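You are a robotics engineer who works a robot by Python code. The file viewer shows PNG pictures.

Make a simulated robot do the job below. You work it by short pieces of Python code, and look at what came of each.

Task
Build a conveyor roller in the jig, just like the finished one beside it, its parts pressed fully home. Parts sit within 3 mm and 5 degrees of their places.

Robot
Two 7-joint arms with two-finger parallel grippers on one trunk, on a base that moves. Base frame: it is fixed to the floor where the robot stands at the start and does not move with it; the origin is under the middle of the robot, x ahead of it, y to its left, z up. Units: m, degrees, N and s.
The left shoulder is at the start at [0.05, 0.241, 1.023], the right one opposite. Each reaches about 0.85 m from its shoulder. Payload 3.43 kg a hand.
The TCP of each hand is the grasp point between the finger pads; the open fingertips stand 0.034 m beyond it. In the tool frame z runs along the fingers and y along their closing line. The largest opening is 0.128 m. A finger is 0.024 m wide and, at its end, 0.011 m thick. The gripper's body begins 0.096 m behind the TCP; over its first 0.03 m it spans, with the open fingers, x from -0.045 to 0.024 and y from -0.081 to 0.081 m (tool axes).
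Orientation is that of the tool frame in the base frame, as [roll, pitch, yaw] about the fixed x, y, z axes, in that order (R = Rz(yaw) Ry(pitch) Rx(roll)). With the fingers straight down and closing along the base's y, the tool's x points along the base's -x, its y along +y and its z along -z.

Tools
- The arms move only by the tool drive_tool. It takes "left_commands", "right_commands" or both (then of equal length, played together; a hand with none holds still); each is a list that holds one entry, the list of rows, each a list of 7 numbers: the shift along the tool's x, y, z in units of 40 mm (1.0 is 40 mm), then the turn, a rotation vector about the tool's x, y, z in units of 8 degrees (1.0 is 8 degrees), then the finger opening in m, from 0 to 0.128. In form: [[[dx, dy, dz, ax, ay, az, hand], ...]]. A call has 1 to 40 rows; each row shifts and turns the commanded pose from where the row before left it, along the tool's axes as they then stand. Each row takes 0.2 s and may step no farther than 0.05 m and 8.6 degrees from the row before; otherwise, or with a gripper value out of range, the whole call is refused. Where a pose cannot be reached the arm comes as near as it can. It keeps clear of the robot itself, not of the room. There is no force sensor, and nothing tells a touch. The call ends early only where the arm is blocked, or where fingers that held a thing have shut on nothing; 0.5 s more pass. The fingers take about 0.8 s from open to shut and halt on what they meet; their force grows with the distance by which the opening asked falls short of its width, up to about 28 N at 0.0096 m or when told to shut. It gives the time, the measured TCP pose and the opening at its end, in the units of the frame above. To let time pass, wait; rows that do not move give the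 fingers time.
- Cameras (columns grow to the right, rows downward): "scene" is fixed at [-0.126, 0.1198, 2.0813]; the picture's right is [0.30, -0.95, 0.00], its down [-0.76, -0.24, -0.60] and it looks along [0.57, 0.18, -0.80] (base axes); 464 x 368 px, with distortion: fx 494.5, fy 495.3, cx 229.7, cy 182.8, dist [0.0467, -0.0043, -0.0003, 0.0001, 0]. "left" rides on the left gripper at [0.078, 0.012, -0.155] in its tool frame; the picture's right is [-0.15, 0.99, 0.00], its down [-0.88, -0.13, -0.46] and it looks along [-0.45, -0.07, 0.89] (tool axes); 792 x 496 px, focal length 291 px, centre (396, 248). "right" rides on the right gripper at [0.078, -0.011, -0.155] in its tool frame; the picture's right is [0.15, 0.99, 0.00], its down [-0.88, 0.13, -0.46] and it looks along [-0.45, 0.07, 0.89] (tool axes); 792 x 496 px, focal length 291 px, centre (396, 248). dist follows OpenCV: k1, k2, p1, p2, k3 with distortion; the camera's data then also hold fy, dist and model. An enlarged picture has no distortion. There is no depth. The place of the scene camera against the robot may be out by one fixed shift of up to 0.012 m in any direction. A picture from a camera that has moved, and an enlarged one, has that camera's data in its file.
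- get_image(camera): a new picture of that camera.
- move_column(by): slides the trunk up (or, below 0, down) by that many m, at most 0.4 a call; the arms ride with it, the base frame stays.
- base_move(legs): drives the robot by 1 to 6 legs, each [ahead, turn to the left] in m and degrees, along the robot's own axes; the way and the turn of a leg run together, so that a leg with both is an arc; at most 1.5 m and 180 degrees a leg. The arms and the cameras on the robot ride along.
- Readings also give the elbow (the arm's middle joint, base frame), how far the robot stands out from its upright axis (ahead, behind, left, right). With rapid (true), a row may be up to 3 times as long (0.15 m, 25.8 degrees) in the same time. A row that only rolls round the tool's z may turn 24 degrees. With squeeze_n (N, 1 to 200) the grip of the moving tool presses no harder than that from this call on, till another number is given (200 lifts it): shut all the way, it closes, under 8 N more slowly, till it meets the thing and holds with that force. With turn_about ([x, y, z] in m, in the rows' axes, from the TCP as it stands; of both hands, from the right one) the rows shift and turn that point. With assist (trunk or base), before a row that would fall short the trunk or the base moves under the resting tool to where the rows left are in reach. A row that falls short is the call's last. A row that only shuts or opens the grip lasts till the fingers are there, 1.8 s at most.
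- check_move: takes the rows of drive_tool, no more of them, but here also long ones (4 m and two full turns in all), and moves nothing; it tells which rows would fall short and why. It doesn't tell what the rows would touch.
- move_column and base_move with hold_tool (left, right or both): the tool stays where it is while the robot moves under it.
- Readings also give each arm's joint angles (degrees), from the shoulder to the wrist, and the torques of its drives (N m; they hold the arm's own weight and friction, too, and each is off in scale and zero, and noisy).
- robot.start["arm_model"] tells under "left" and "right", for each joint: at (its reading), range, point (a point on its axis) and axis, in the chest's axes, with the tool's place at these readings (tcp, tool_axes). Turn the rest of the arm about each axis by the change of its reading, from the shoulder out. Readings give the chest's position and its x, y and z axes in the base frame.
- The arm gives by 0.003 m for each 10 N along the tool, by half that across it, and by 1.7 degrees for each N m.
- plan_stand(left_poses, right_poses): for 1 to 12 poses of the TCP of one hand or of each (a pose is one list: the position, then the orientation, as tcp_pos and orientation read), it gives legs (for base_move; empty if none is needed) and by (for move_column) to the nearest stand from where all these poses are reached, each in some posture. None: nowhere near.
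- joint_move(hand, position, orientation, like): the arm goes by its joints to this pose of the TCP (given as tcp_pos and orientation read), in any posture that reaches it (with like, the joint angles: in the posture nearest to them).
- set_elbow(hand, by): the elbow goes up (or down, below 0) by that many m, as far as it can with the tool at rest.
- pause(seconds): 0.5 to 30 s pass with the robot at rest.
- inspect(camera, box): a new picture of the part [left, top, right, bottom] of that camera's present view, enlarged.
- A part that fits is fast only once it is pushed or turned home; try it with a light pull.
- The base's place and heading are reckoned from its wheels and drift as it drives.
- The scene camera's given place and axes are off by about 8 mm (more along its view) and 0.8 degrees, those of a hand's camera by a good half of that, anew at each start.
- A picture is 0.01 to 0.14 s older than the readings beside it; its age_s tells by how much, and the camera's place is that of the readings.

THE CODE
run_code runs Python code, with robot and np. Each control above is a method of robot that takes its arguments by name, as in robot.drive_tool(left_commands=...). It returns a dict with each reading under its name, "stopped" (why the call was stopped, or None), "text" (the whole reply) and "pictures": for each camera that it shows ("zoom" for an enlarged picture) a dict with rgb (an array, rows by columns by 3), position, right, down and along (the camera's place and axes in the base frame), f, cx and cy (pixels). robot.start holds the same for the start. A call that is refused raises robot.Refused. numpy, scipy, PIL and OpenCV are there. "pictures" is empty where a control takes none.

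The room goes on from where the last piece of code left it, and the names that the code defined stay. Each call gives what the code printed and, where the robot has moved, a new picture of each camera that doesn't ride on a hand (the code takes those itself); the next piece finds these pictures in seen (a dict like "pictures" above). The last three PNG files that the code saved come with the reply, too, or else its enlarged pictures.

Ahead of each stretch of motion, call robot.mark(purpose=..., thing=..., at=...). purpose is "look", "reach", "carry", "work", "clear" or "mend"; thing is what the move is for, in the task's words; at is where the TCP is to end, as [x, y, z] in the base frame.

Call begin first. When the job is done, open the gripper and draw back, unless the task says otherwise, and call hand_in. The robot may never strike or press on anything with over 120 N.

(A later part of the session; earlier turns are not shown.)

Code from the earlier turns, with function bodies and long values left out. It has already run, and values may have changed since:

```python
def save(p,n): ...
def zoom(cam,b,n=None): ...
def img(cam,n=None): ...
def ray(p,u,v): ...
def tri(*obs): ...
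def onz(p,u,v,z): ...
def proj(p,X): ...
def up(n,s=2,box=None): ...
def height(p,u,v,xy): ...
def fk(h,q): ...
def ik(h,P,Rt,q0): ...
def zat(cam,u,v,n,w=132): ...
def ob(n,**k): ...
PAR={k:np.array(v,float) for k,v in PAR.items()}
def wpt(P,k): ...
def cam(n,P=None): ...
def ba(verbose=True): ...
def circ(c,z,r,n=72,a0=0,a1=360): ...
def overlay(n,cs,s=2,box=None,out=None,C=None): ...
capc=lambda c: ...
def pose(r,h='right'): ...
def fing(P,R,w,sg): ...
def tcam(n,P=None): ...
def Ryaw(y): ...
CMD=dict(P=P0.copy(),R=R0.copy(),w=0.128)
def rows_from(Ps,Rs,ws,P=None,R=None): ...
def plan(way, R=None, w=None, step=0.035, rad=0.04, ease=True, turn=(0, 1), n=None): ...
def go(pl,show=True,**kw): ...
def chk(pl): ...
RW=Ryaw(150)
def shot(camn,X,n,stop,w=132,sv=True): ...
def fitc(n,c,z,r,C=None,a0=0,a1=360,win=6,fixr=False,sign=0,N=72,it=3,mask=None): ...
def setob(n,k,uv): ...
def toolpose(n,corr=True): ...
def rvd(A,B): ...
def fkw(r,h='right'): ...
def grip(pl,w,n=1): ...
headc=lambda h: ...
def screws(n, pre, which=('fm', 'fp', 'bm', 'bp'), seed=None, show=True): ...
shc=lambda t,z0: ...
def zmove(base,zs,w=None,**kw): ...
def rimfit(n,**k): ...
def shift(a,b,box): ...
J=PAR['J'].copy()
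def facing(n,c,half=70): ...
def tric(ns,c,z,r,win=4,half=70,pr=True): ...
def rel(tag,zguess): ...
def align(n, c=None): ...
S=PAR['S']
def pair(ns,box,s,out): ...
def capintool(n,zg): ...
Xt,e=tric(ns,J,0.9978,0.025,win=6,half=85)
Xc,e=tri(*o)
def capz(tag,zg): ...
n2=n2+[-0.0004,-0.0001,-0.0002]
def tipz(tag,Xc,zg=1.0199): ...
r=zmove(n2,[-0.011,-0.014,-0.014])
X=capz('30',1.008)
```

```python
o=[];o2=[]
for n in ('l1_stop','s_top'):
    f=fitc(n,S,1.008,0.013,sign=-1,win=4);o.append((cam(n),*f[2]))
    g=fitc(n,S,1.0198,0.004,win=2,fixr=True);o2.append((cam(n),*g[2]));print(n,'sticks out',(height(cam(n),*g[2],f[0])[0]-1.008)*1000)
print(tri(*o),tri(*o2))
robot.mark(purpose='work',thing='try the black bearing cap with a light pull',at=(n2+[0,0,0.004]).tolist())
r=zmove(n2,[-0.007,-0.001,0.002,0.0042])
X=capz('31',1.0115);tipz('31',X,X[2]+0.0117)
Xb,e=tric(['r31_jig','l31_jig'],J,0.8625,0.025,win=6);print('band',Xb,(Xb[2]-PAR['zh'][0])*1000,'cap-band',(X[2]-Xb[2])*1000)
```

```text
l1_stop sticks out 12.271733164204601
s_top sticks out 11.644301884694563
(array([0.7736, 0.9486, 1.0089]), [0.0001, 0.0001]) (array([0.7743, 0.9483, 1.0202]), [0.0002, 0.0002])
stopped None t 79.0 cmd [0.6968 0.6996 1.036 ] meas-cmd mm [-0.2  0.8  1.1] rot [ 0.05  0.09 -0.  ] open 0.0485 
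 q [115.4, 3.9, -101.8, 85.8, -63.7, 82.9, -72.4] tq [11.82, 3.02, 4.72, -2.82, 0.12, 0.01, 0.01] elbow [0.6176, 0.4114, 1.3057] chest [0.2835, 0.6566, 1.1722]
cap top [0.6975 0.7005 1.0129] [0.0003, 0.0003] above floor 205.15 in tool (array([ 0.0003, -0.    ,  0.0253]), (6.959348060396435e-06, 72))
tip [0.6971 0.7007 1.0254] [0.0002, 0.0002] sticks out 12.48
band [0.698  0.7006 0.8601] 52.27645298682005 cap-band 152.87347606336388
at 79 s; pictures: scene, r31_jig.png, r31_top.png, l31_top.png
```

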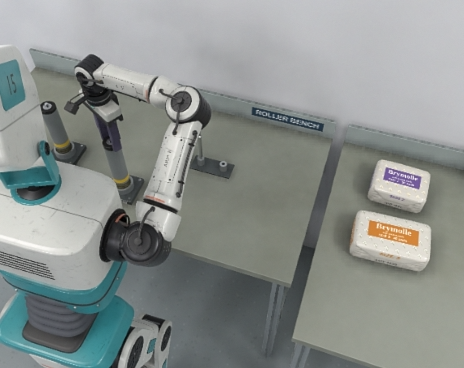

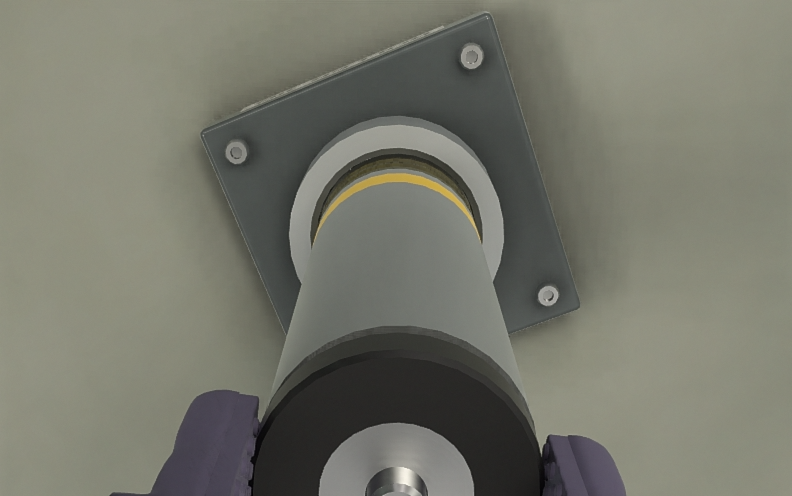

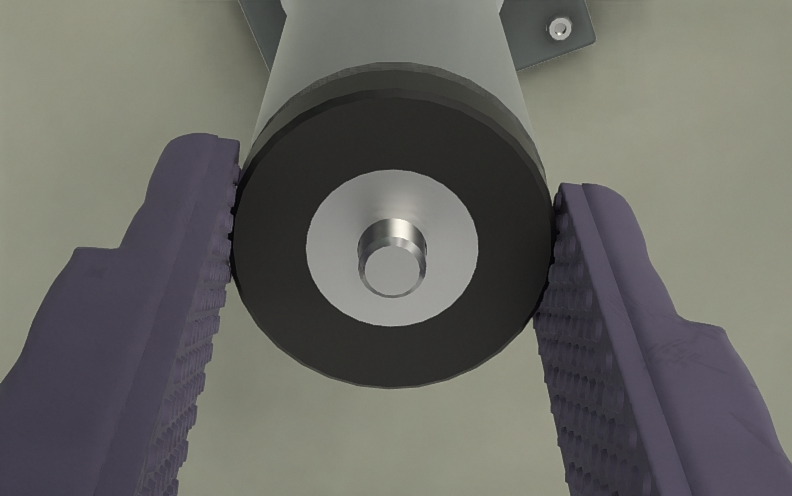

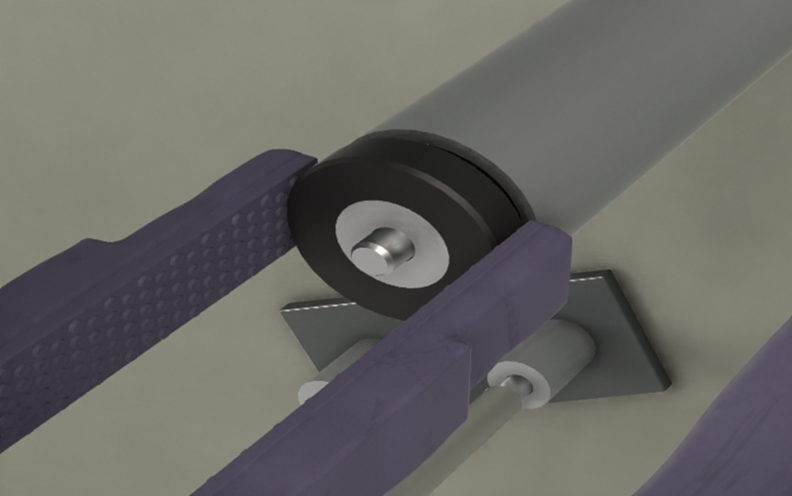

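```python
for t in ('27','28','29','30','31'): print(t,capintool('r%s_top'%t,0.0253)[0]*1000)
shot('scene',np.r_[J[:2],1.0],'s31','S',77)
def tipline(Xc,dz):
    t=np.linspace(0,1,12)[:,None];L=[]
    for sg in (1,-1):
        q=[np.array([a,sg*b,dz]) for a,b in ((0.012,0.0242),(-0.012,0.0242),(-0.012,0.035),(0.012,0.035),(0.012,0.0242))]
        L+=[q[i]*(1-t)+q[i+1]*t for i in range(4)]
    return np.concatenate(L)@RW.T+Xc
print(tri((cam('r27_top'),570,245),(cam('l27_top'),448,284))[0]-Xc,tri((cam('r27_top'),248,201),(cam('l27_top'),215,219))[0]-Xc)
overlay('l27_top',[(Xc,Xc[2]-0.010,0.025),tipline(Xc,0.0087),tipline(Xc,0.0115)],3,[130,170,520,400])
overlay('l31_top',[(X,X[2]-0.010,0.025),(Xt,0.998,0.025)],3,[220,110,600,340])
overlay('s31',[],5,[150,100,320,260])
```

```text
27 [ 0.1709 -0.0385 25.2781]
28 [ 0.1538 -0.0324 25.2917]
29 [ 0.1671 -0.0334 25.29  ]
30 [ 0.2245  0.027  25.3649]
31 [ 0.2656 -0.0192 25.3408]
[ 0.0038  0.027  -0.0105] [-0.0216 -0.0163 -0.0106]
at 79 s; pictures: l27_top_ov.png, l31_top_ov.png, s31_ov.png
```

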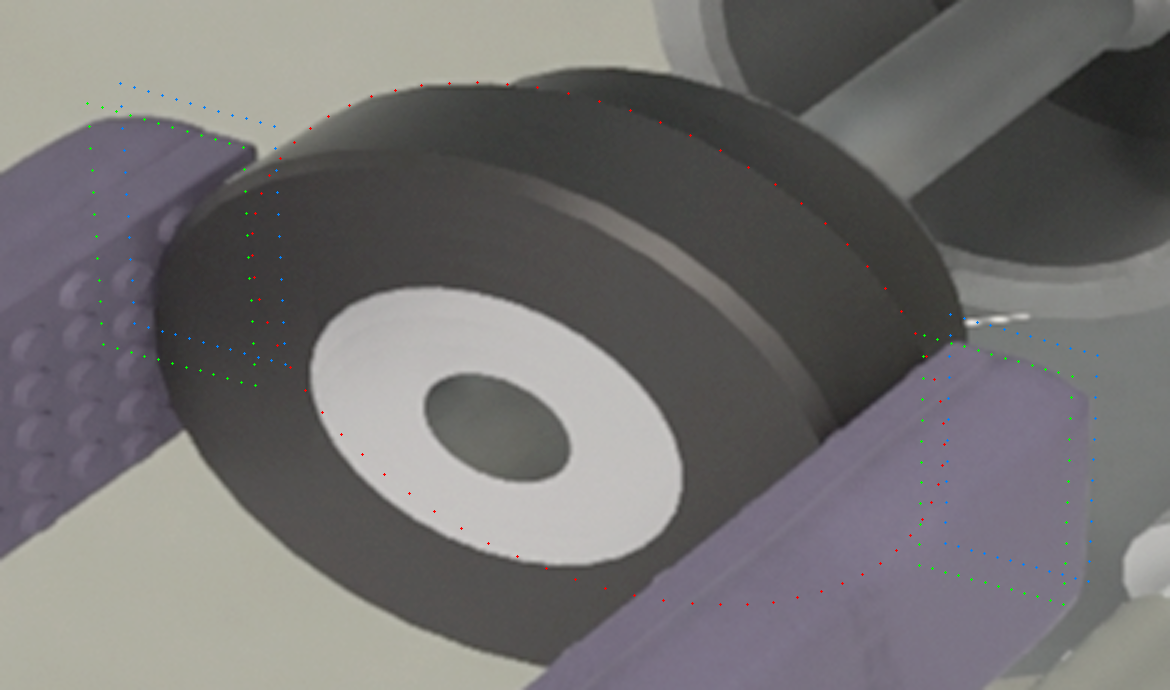

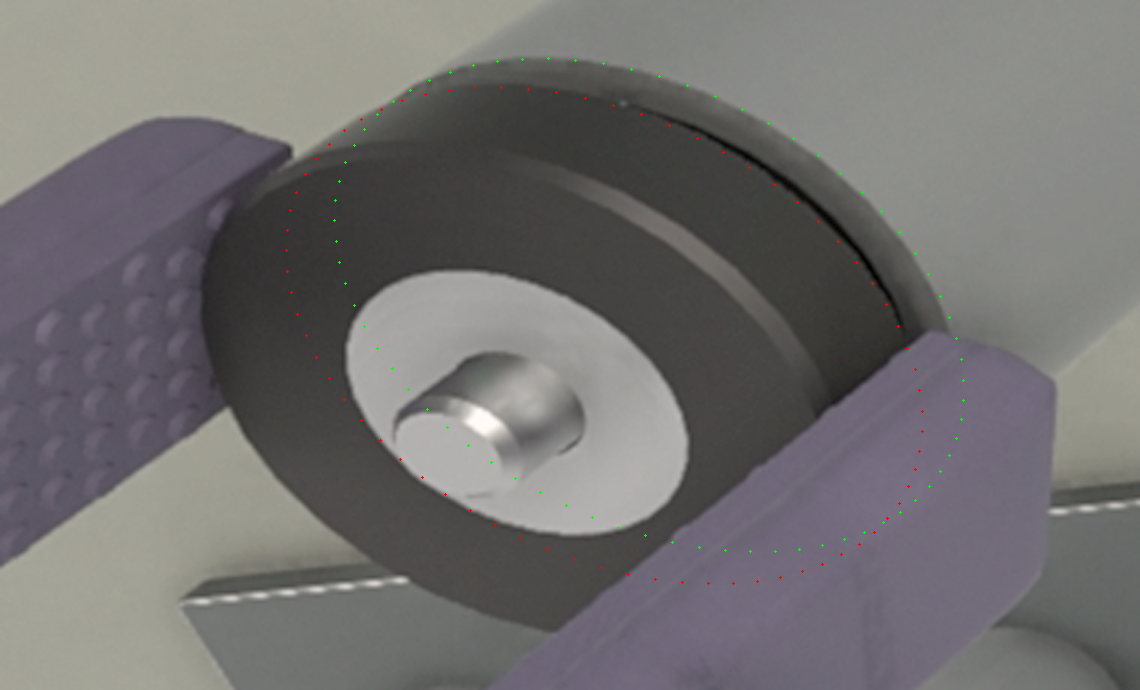

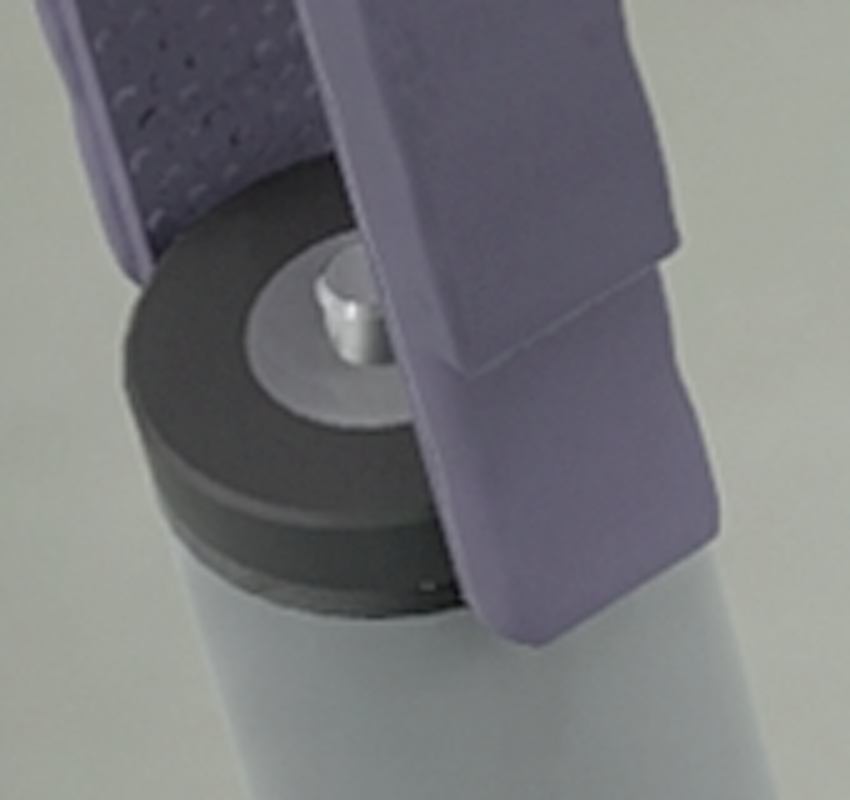

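```python
robot.mark(purpose='mend',thing='grip the black bearing cap higher on its flange',at=(CMD['P']+[0,0,0.002]).tolist())
r=go(grip(None,0.056))
shot('right',np.r_[J[:2],1.01],'r32_top','R32',180)
x=capintool('r32_top',0.027)[0];print(x)
X=capz('32',1.0129-(x[2]-0.0253))
```

```text
stopped None t 79.8 cmd [0.6968 0.6996 1.036 ] meas-cmd mm [-0.1  0.9  1.4] rot [ 0.05  0.09 -0.  ] open 0.0563 
 q [115.4, 3.9, -101.8, 85.8, -63.7, 82.9, -72.4] tq [11.39, 2.42, 4.4, -2.7, 0.05, 0.02, 0.03] elbow [0.6176, 0.4114, 1.3057] chest [0.2836, 0.6566, 1.1723]
[ 0.0003 -0.0001  0.0289]
cap top [0.6976 0.7005 1.0097] [0.0003, 0.0003] above floor 201.88 in tool (array([ 0.0003, -0.0002,  0.0289]), (1.8408079552525297e-06, 72))
at 80 s; pictures: scene, r32_jig.png, r32_top.png, l32_top.png
```

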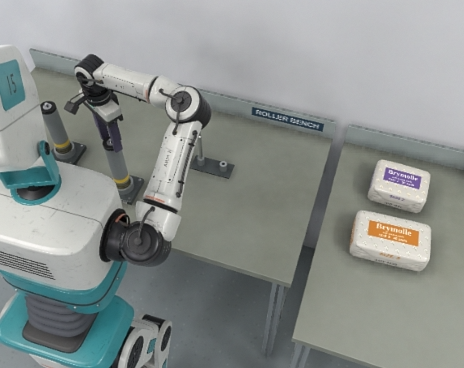

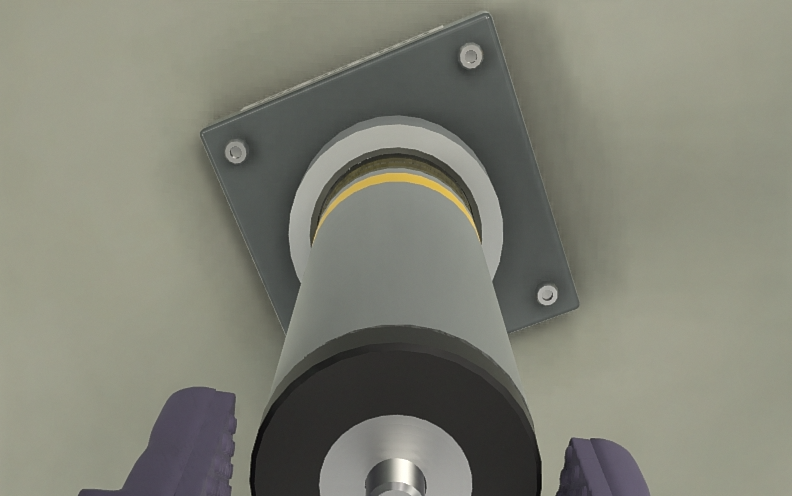

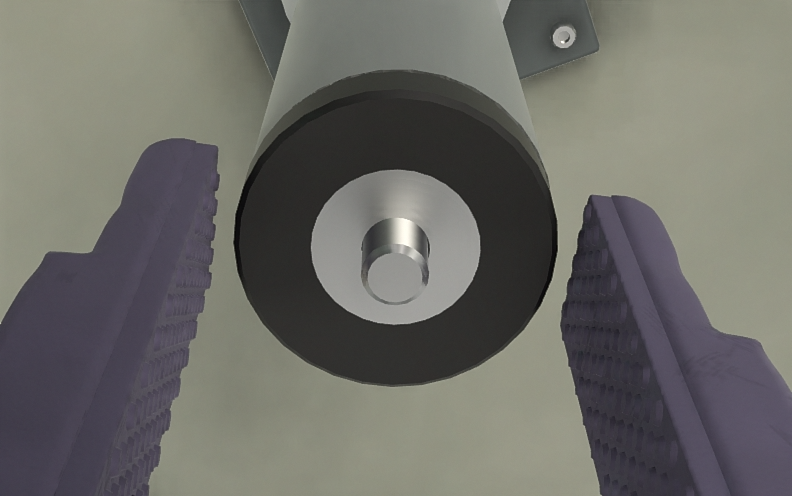

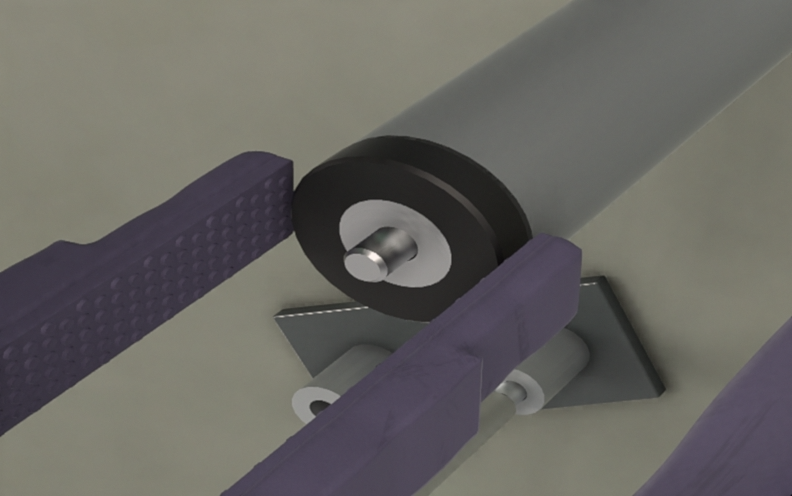

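```python
tipz('32',X)
n3=CMD['P']+[0,0,-0.0014]
robot.mark(purpose='work',thing='press the black bearing cap home in the tube',at=n3.tolist())
r=go(grip(None,0.035))
r=zmove(n3,[-0.002,-0.006,-0.010,-0.010])
X=capz('33',1.0085);tipz('33',X);print(capintool('r33_top',0.0289)[0]*1000)
```

```text
tip [0.6973 0.7005 1.0204] [0.0002, 0.0002] sticks out 10.73
stopped None t 80.6 cmd [0.6968 0.6996 1.036 ] meas-cmd mm [0.4 2.2 1.2] rot [ 0.05  0.09 -0.  ] open 0.0483 
 q [115.3, 3.9, -101.9, 85.8, -63.8, 82.8, -72.4] tq [11.31, 2.8, 4.56, -2.69, 0.15, 0.08, 0.02] elbow [0.6176, 0.4114, 1.3057] chest [0.2836, 0.6566, 1.1723]
stopped None t 81.5 cmd [0.6968 0.6996 1.0246] meas-cmd mm [ 1.6  0.6 11.1] rot [ 0.21 -0.24 -0.1 ] open 0.0483 
 q [115.0, 4.1, -101.9, 86.0, -64.3, 82.4, -72.3] tq [5.82, 0.51, 0.25, 0.21, -0.05, -0.16, 0.05] elbow [0.6191, 0.4124, 1.3013] chest [0.2808, 0.6574, 1.1732]
cap top [0.6974 0.701  1.0087] [0.0001, 0.0001] above floor 200.94 in tool (array([ 0.0003, -0.    ,  0.0278]), (1.0412881220151979e-06, 72))
tip [0.6972 0.7007 1.0207] [0.0001, 0.0001] sticks out 11.94
[ 0.3278 -0.0132 27.7891]
at 82 s; pictures: scene, r33_jig.png, r33_top.png, l33_top.png
```

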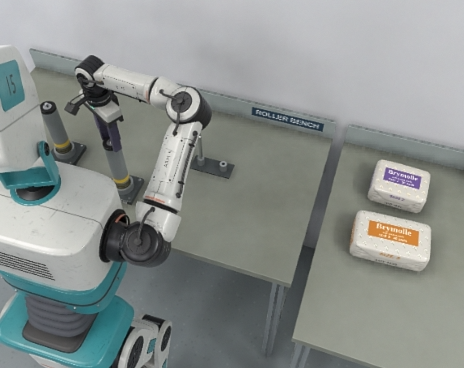

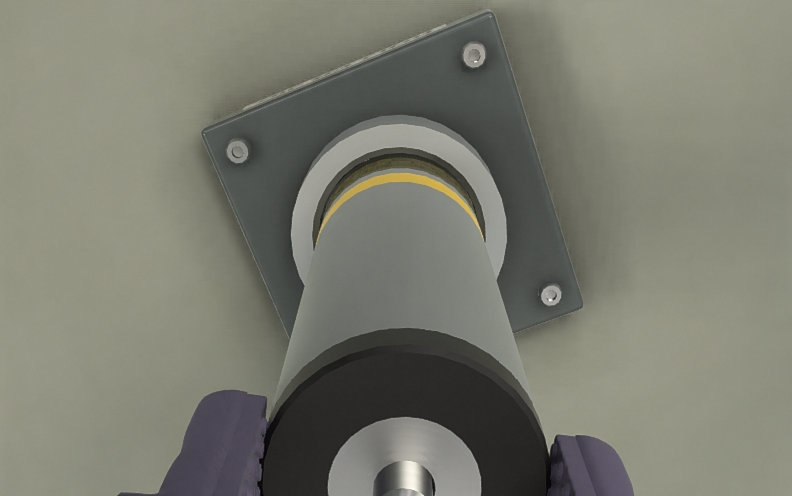

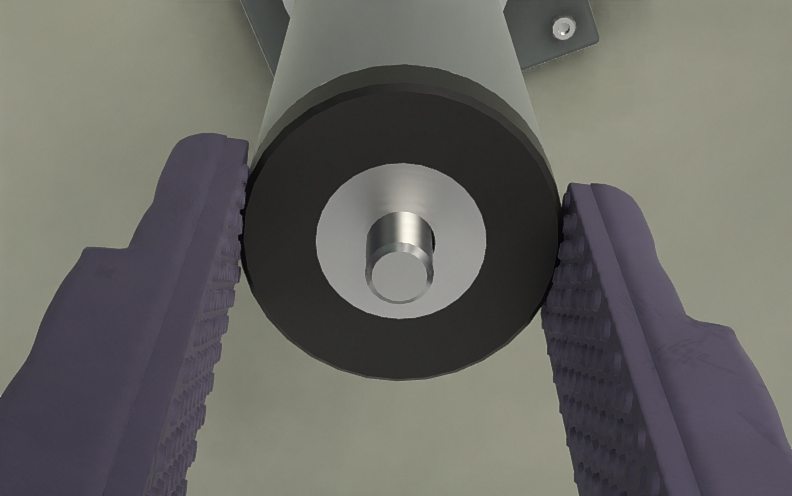

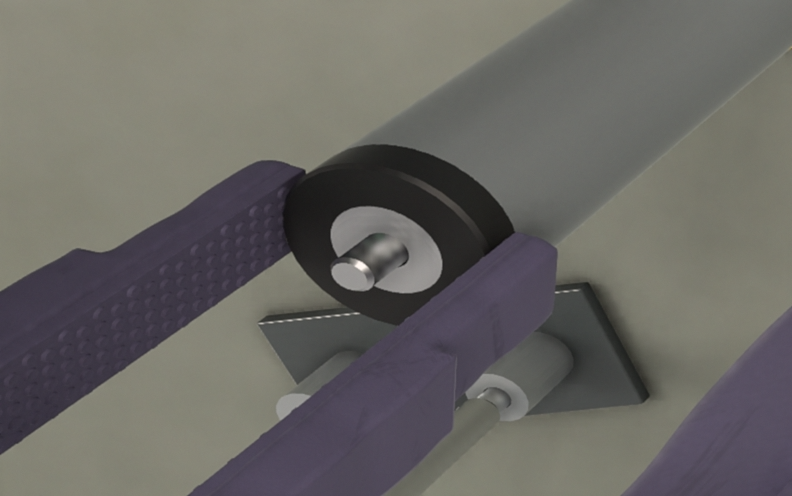

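```python
n4=n3+[0,0,-0.001]
robot.mark(purpose='work',thing='try the black bearing cap with a light pull',at=(n4+[0,0,0.0035]).tolist())
r=zmove(n4,[-0.004,0.0,0.0035])
X=capz('34',1.0115);tipz('34',X,X[2]+0.012);print(capintool('r34_top',0.0278)[0]*1000)
Xb,e=tric(['r34_jig','l34_jig'],J,0.862,0.025,win=6);print('band',Xb,(Xb[2]-PAR['zh'][0])*1000,'cap-band',(X[2]-Xb[2])*1000)
```

```text
stopped None t 82.5 cmd [0.6968 0.6996 1.0371] meas-cmd mm [ 1.3  0.2 -0.3] rot [ 0.09 -0.05 -0.1 ] open 0.0483 
 q [115.2, 4.2, -101.6, 86.0, -63.9, 83.0, -72.3] tq [12.66, 2.57, 4.87, -2.99, 0.12, 0.27, 0.05] elbow [0.6164, 0.413, 1.3038] chest [0.2843, 0.6576, 1.1728]
cap top [0.6981 0.7002 1.0101] [0.0001, 0.0001] above floor 202.3 in tool (array([0.0003, 0.    , 0.0279]), (2.8080058890201515e-06, 72))
tip [0.6982 0.7003 1.0215] [0.0006, 0.0006] sticks out 11.41
[ 0.299   0.0008 27.8272]
band [0.6976 0.6999 0.862 ] 54.27472346892392 cap-band 148.02741991579148
at 83 s; pictures: scene, r34_jig.png, r34_top.png, l34_top.png
```

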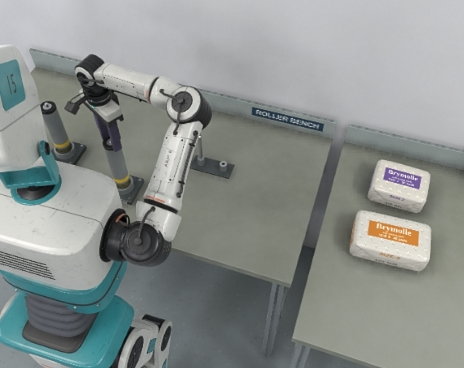

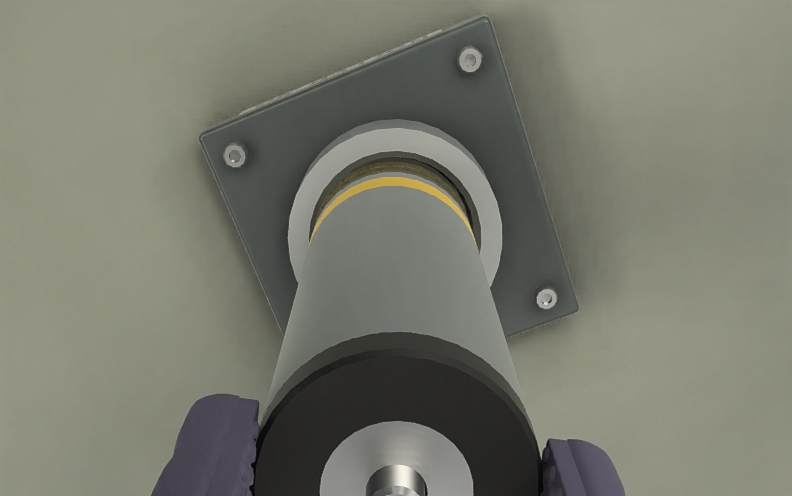

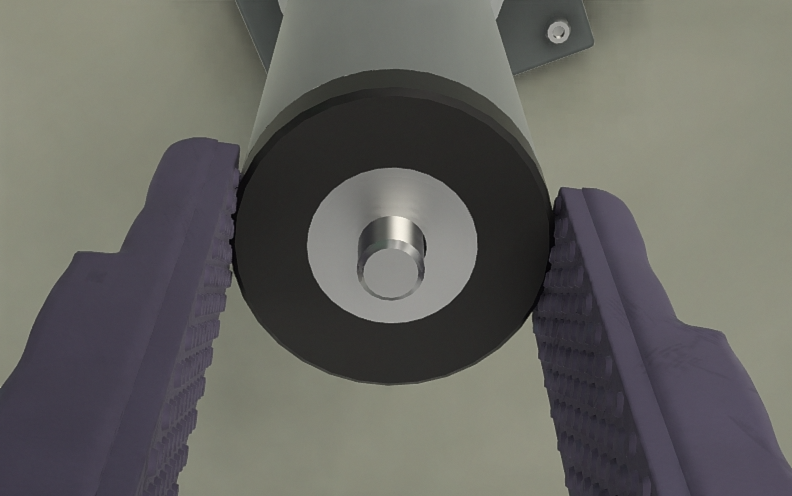

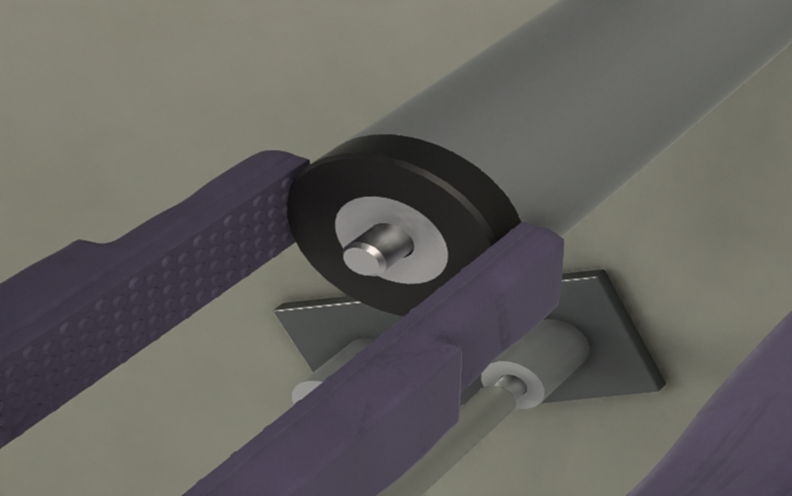

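```python
robot.mark(purpose='work',thing='seat the finished roller in the jig',at=n4.tolist())
r=zmove(n4,[0.0,-0.003,0.0],show=False)
E=n4+[-0.06,-0.06,0.16]
robot.mark(purpose='clear',thing='finished roller in the jig',at=E.tolist())
r=go(grip(None,0.08),show=False)
r=go(plan([n4+[0,0,0.09],E],w=0.11,step=0.04,rad=0.05))
shot('left',np.r_[J[:2],0.85],'l35_jig','L35');shot('right',np.r_[J[:2],0.83],'r35_jig','R35',160)
shot('right',np.r_[J[:2],1.008],'r35_top','R35',160);shot('left',np.r_[J[:2],1.008],'l35_top','L35')
try:
    align('l35_jig');align('r35_jig');o=[]
    for n in ('r35_top','l35_top'):
        f=fitc(n,J,1.008,0.013,sign=-1,win=10);o.append((cam(n),*f[2]))
    X,e=tri(*o);print('cap',X,e,(X[2]-PAR['zh'][0])*1000);tipz('35',X,X[2]+0.012)
    Xb,e=tric(['r35_jig','l35_jig'],J,0.86,0.025,win=6);print('band',Xb,(Xb[2]-PAR['zh'][0])*1000,'cap-band',(X[2]-Xb[2])*1000,'lean deg',np.degrees(np.linalg.norm((X-Xb)[:2])/0.148))
except Exception as ex: print(ex)
zoom('scene',[20,90,170,210],'fin_s');up('fin_s');zoom('left',[100,180,400,368],'fin_l');img('right','fin_r')
```

```text
stopped None t 86.4 cmd [0.6368 0.6396 1.1936] meas-cmd mm [1.  1.  0.4] rot [ 0.09 -0.05 -0.1 ] open 0.1104 
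 q [131.1, 14.9, -90.8, 90.5, -49.9, 98.7, -71.4] tq [9.27, 2.82, 3.62, -3.57, 0.09, 0.05, 0.04] elbow [0.5634, 0.3534, 1.371] chest [0.2824, 0.6564, 1.1711]
cap [0.6976 0.6997 1.0079] [0.0002, 0.0002] 200.14048043032884
tip [0.6977 0.7001 1.0198] [0.0002, 0.0002] sticks out 11.84
band [0.6976 0.6997 0.8599] 52.15144693073115 cap-band 147.9890334995977 lean deg 0.017719931614305906
at 86 s; pictures: scene, fin_s_up.png, fin_l.png, fin_r.png
```

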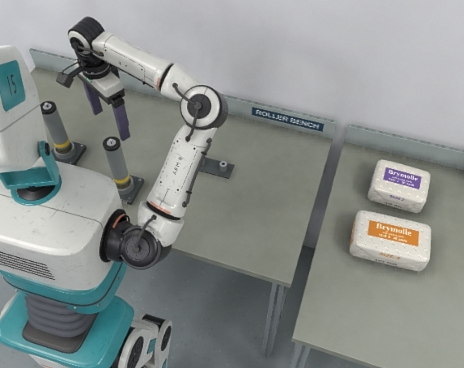

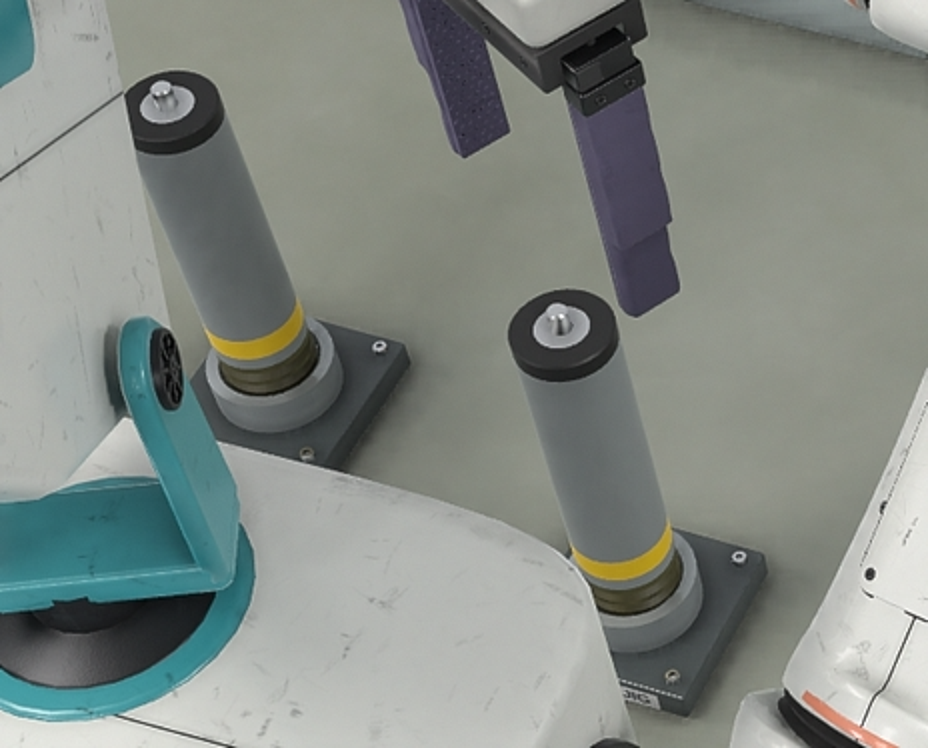

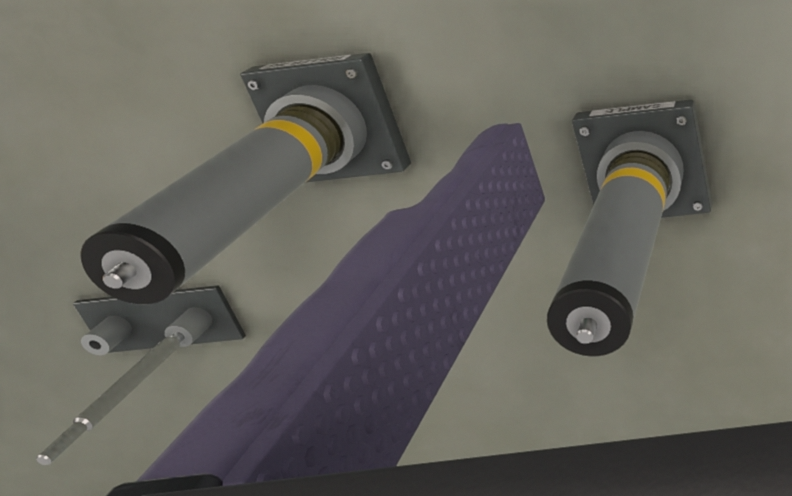

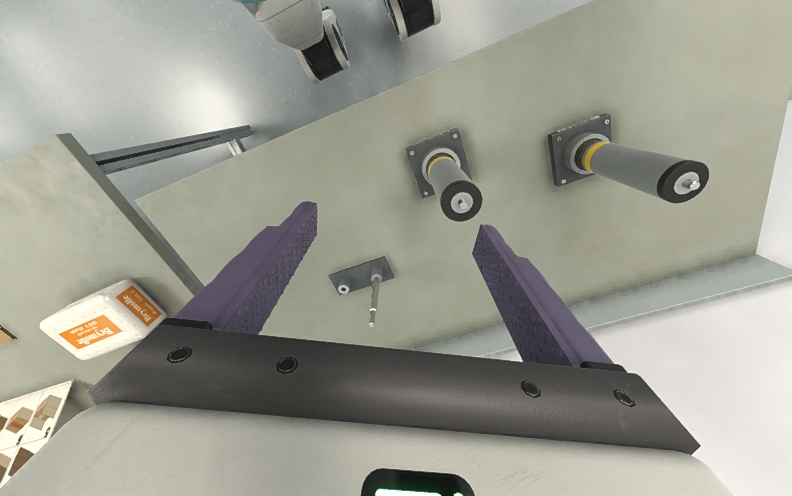

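Request:
hand_in()

```text
Handed in.
```

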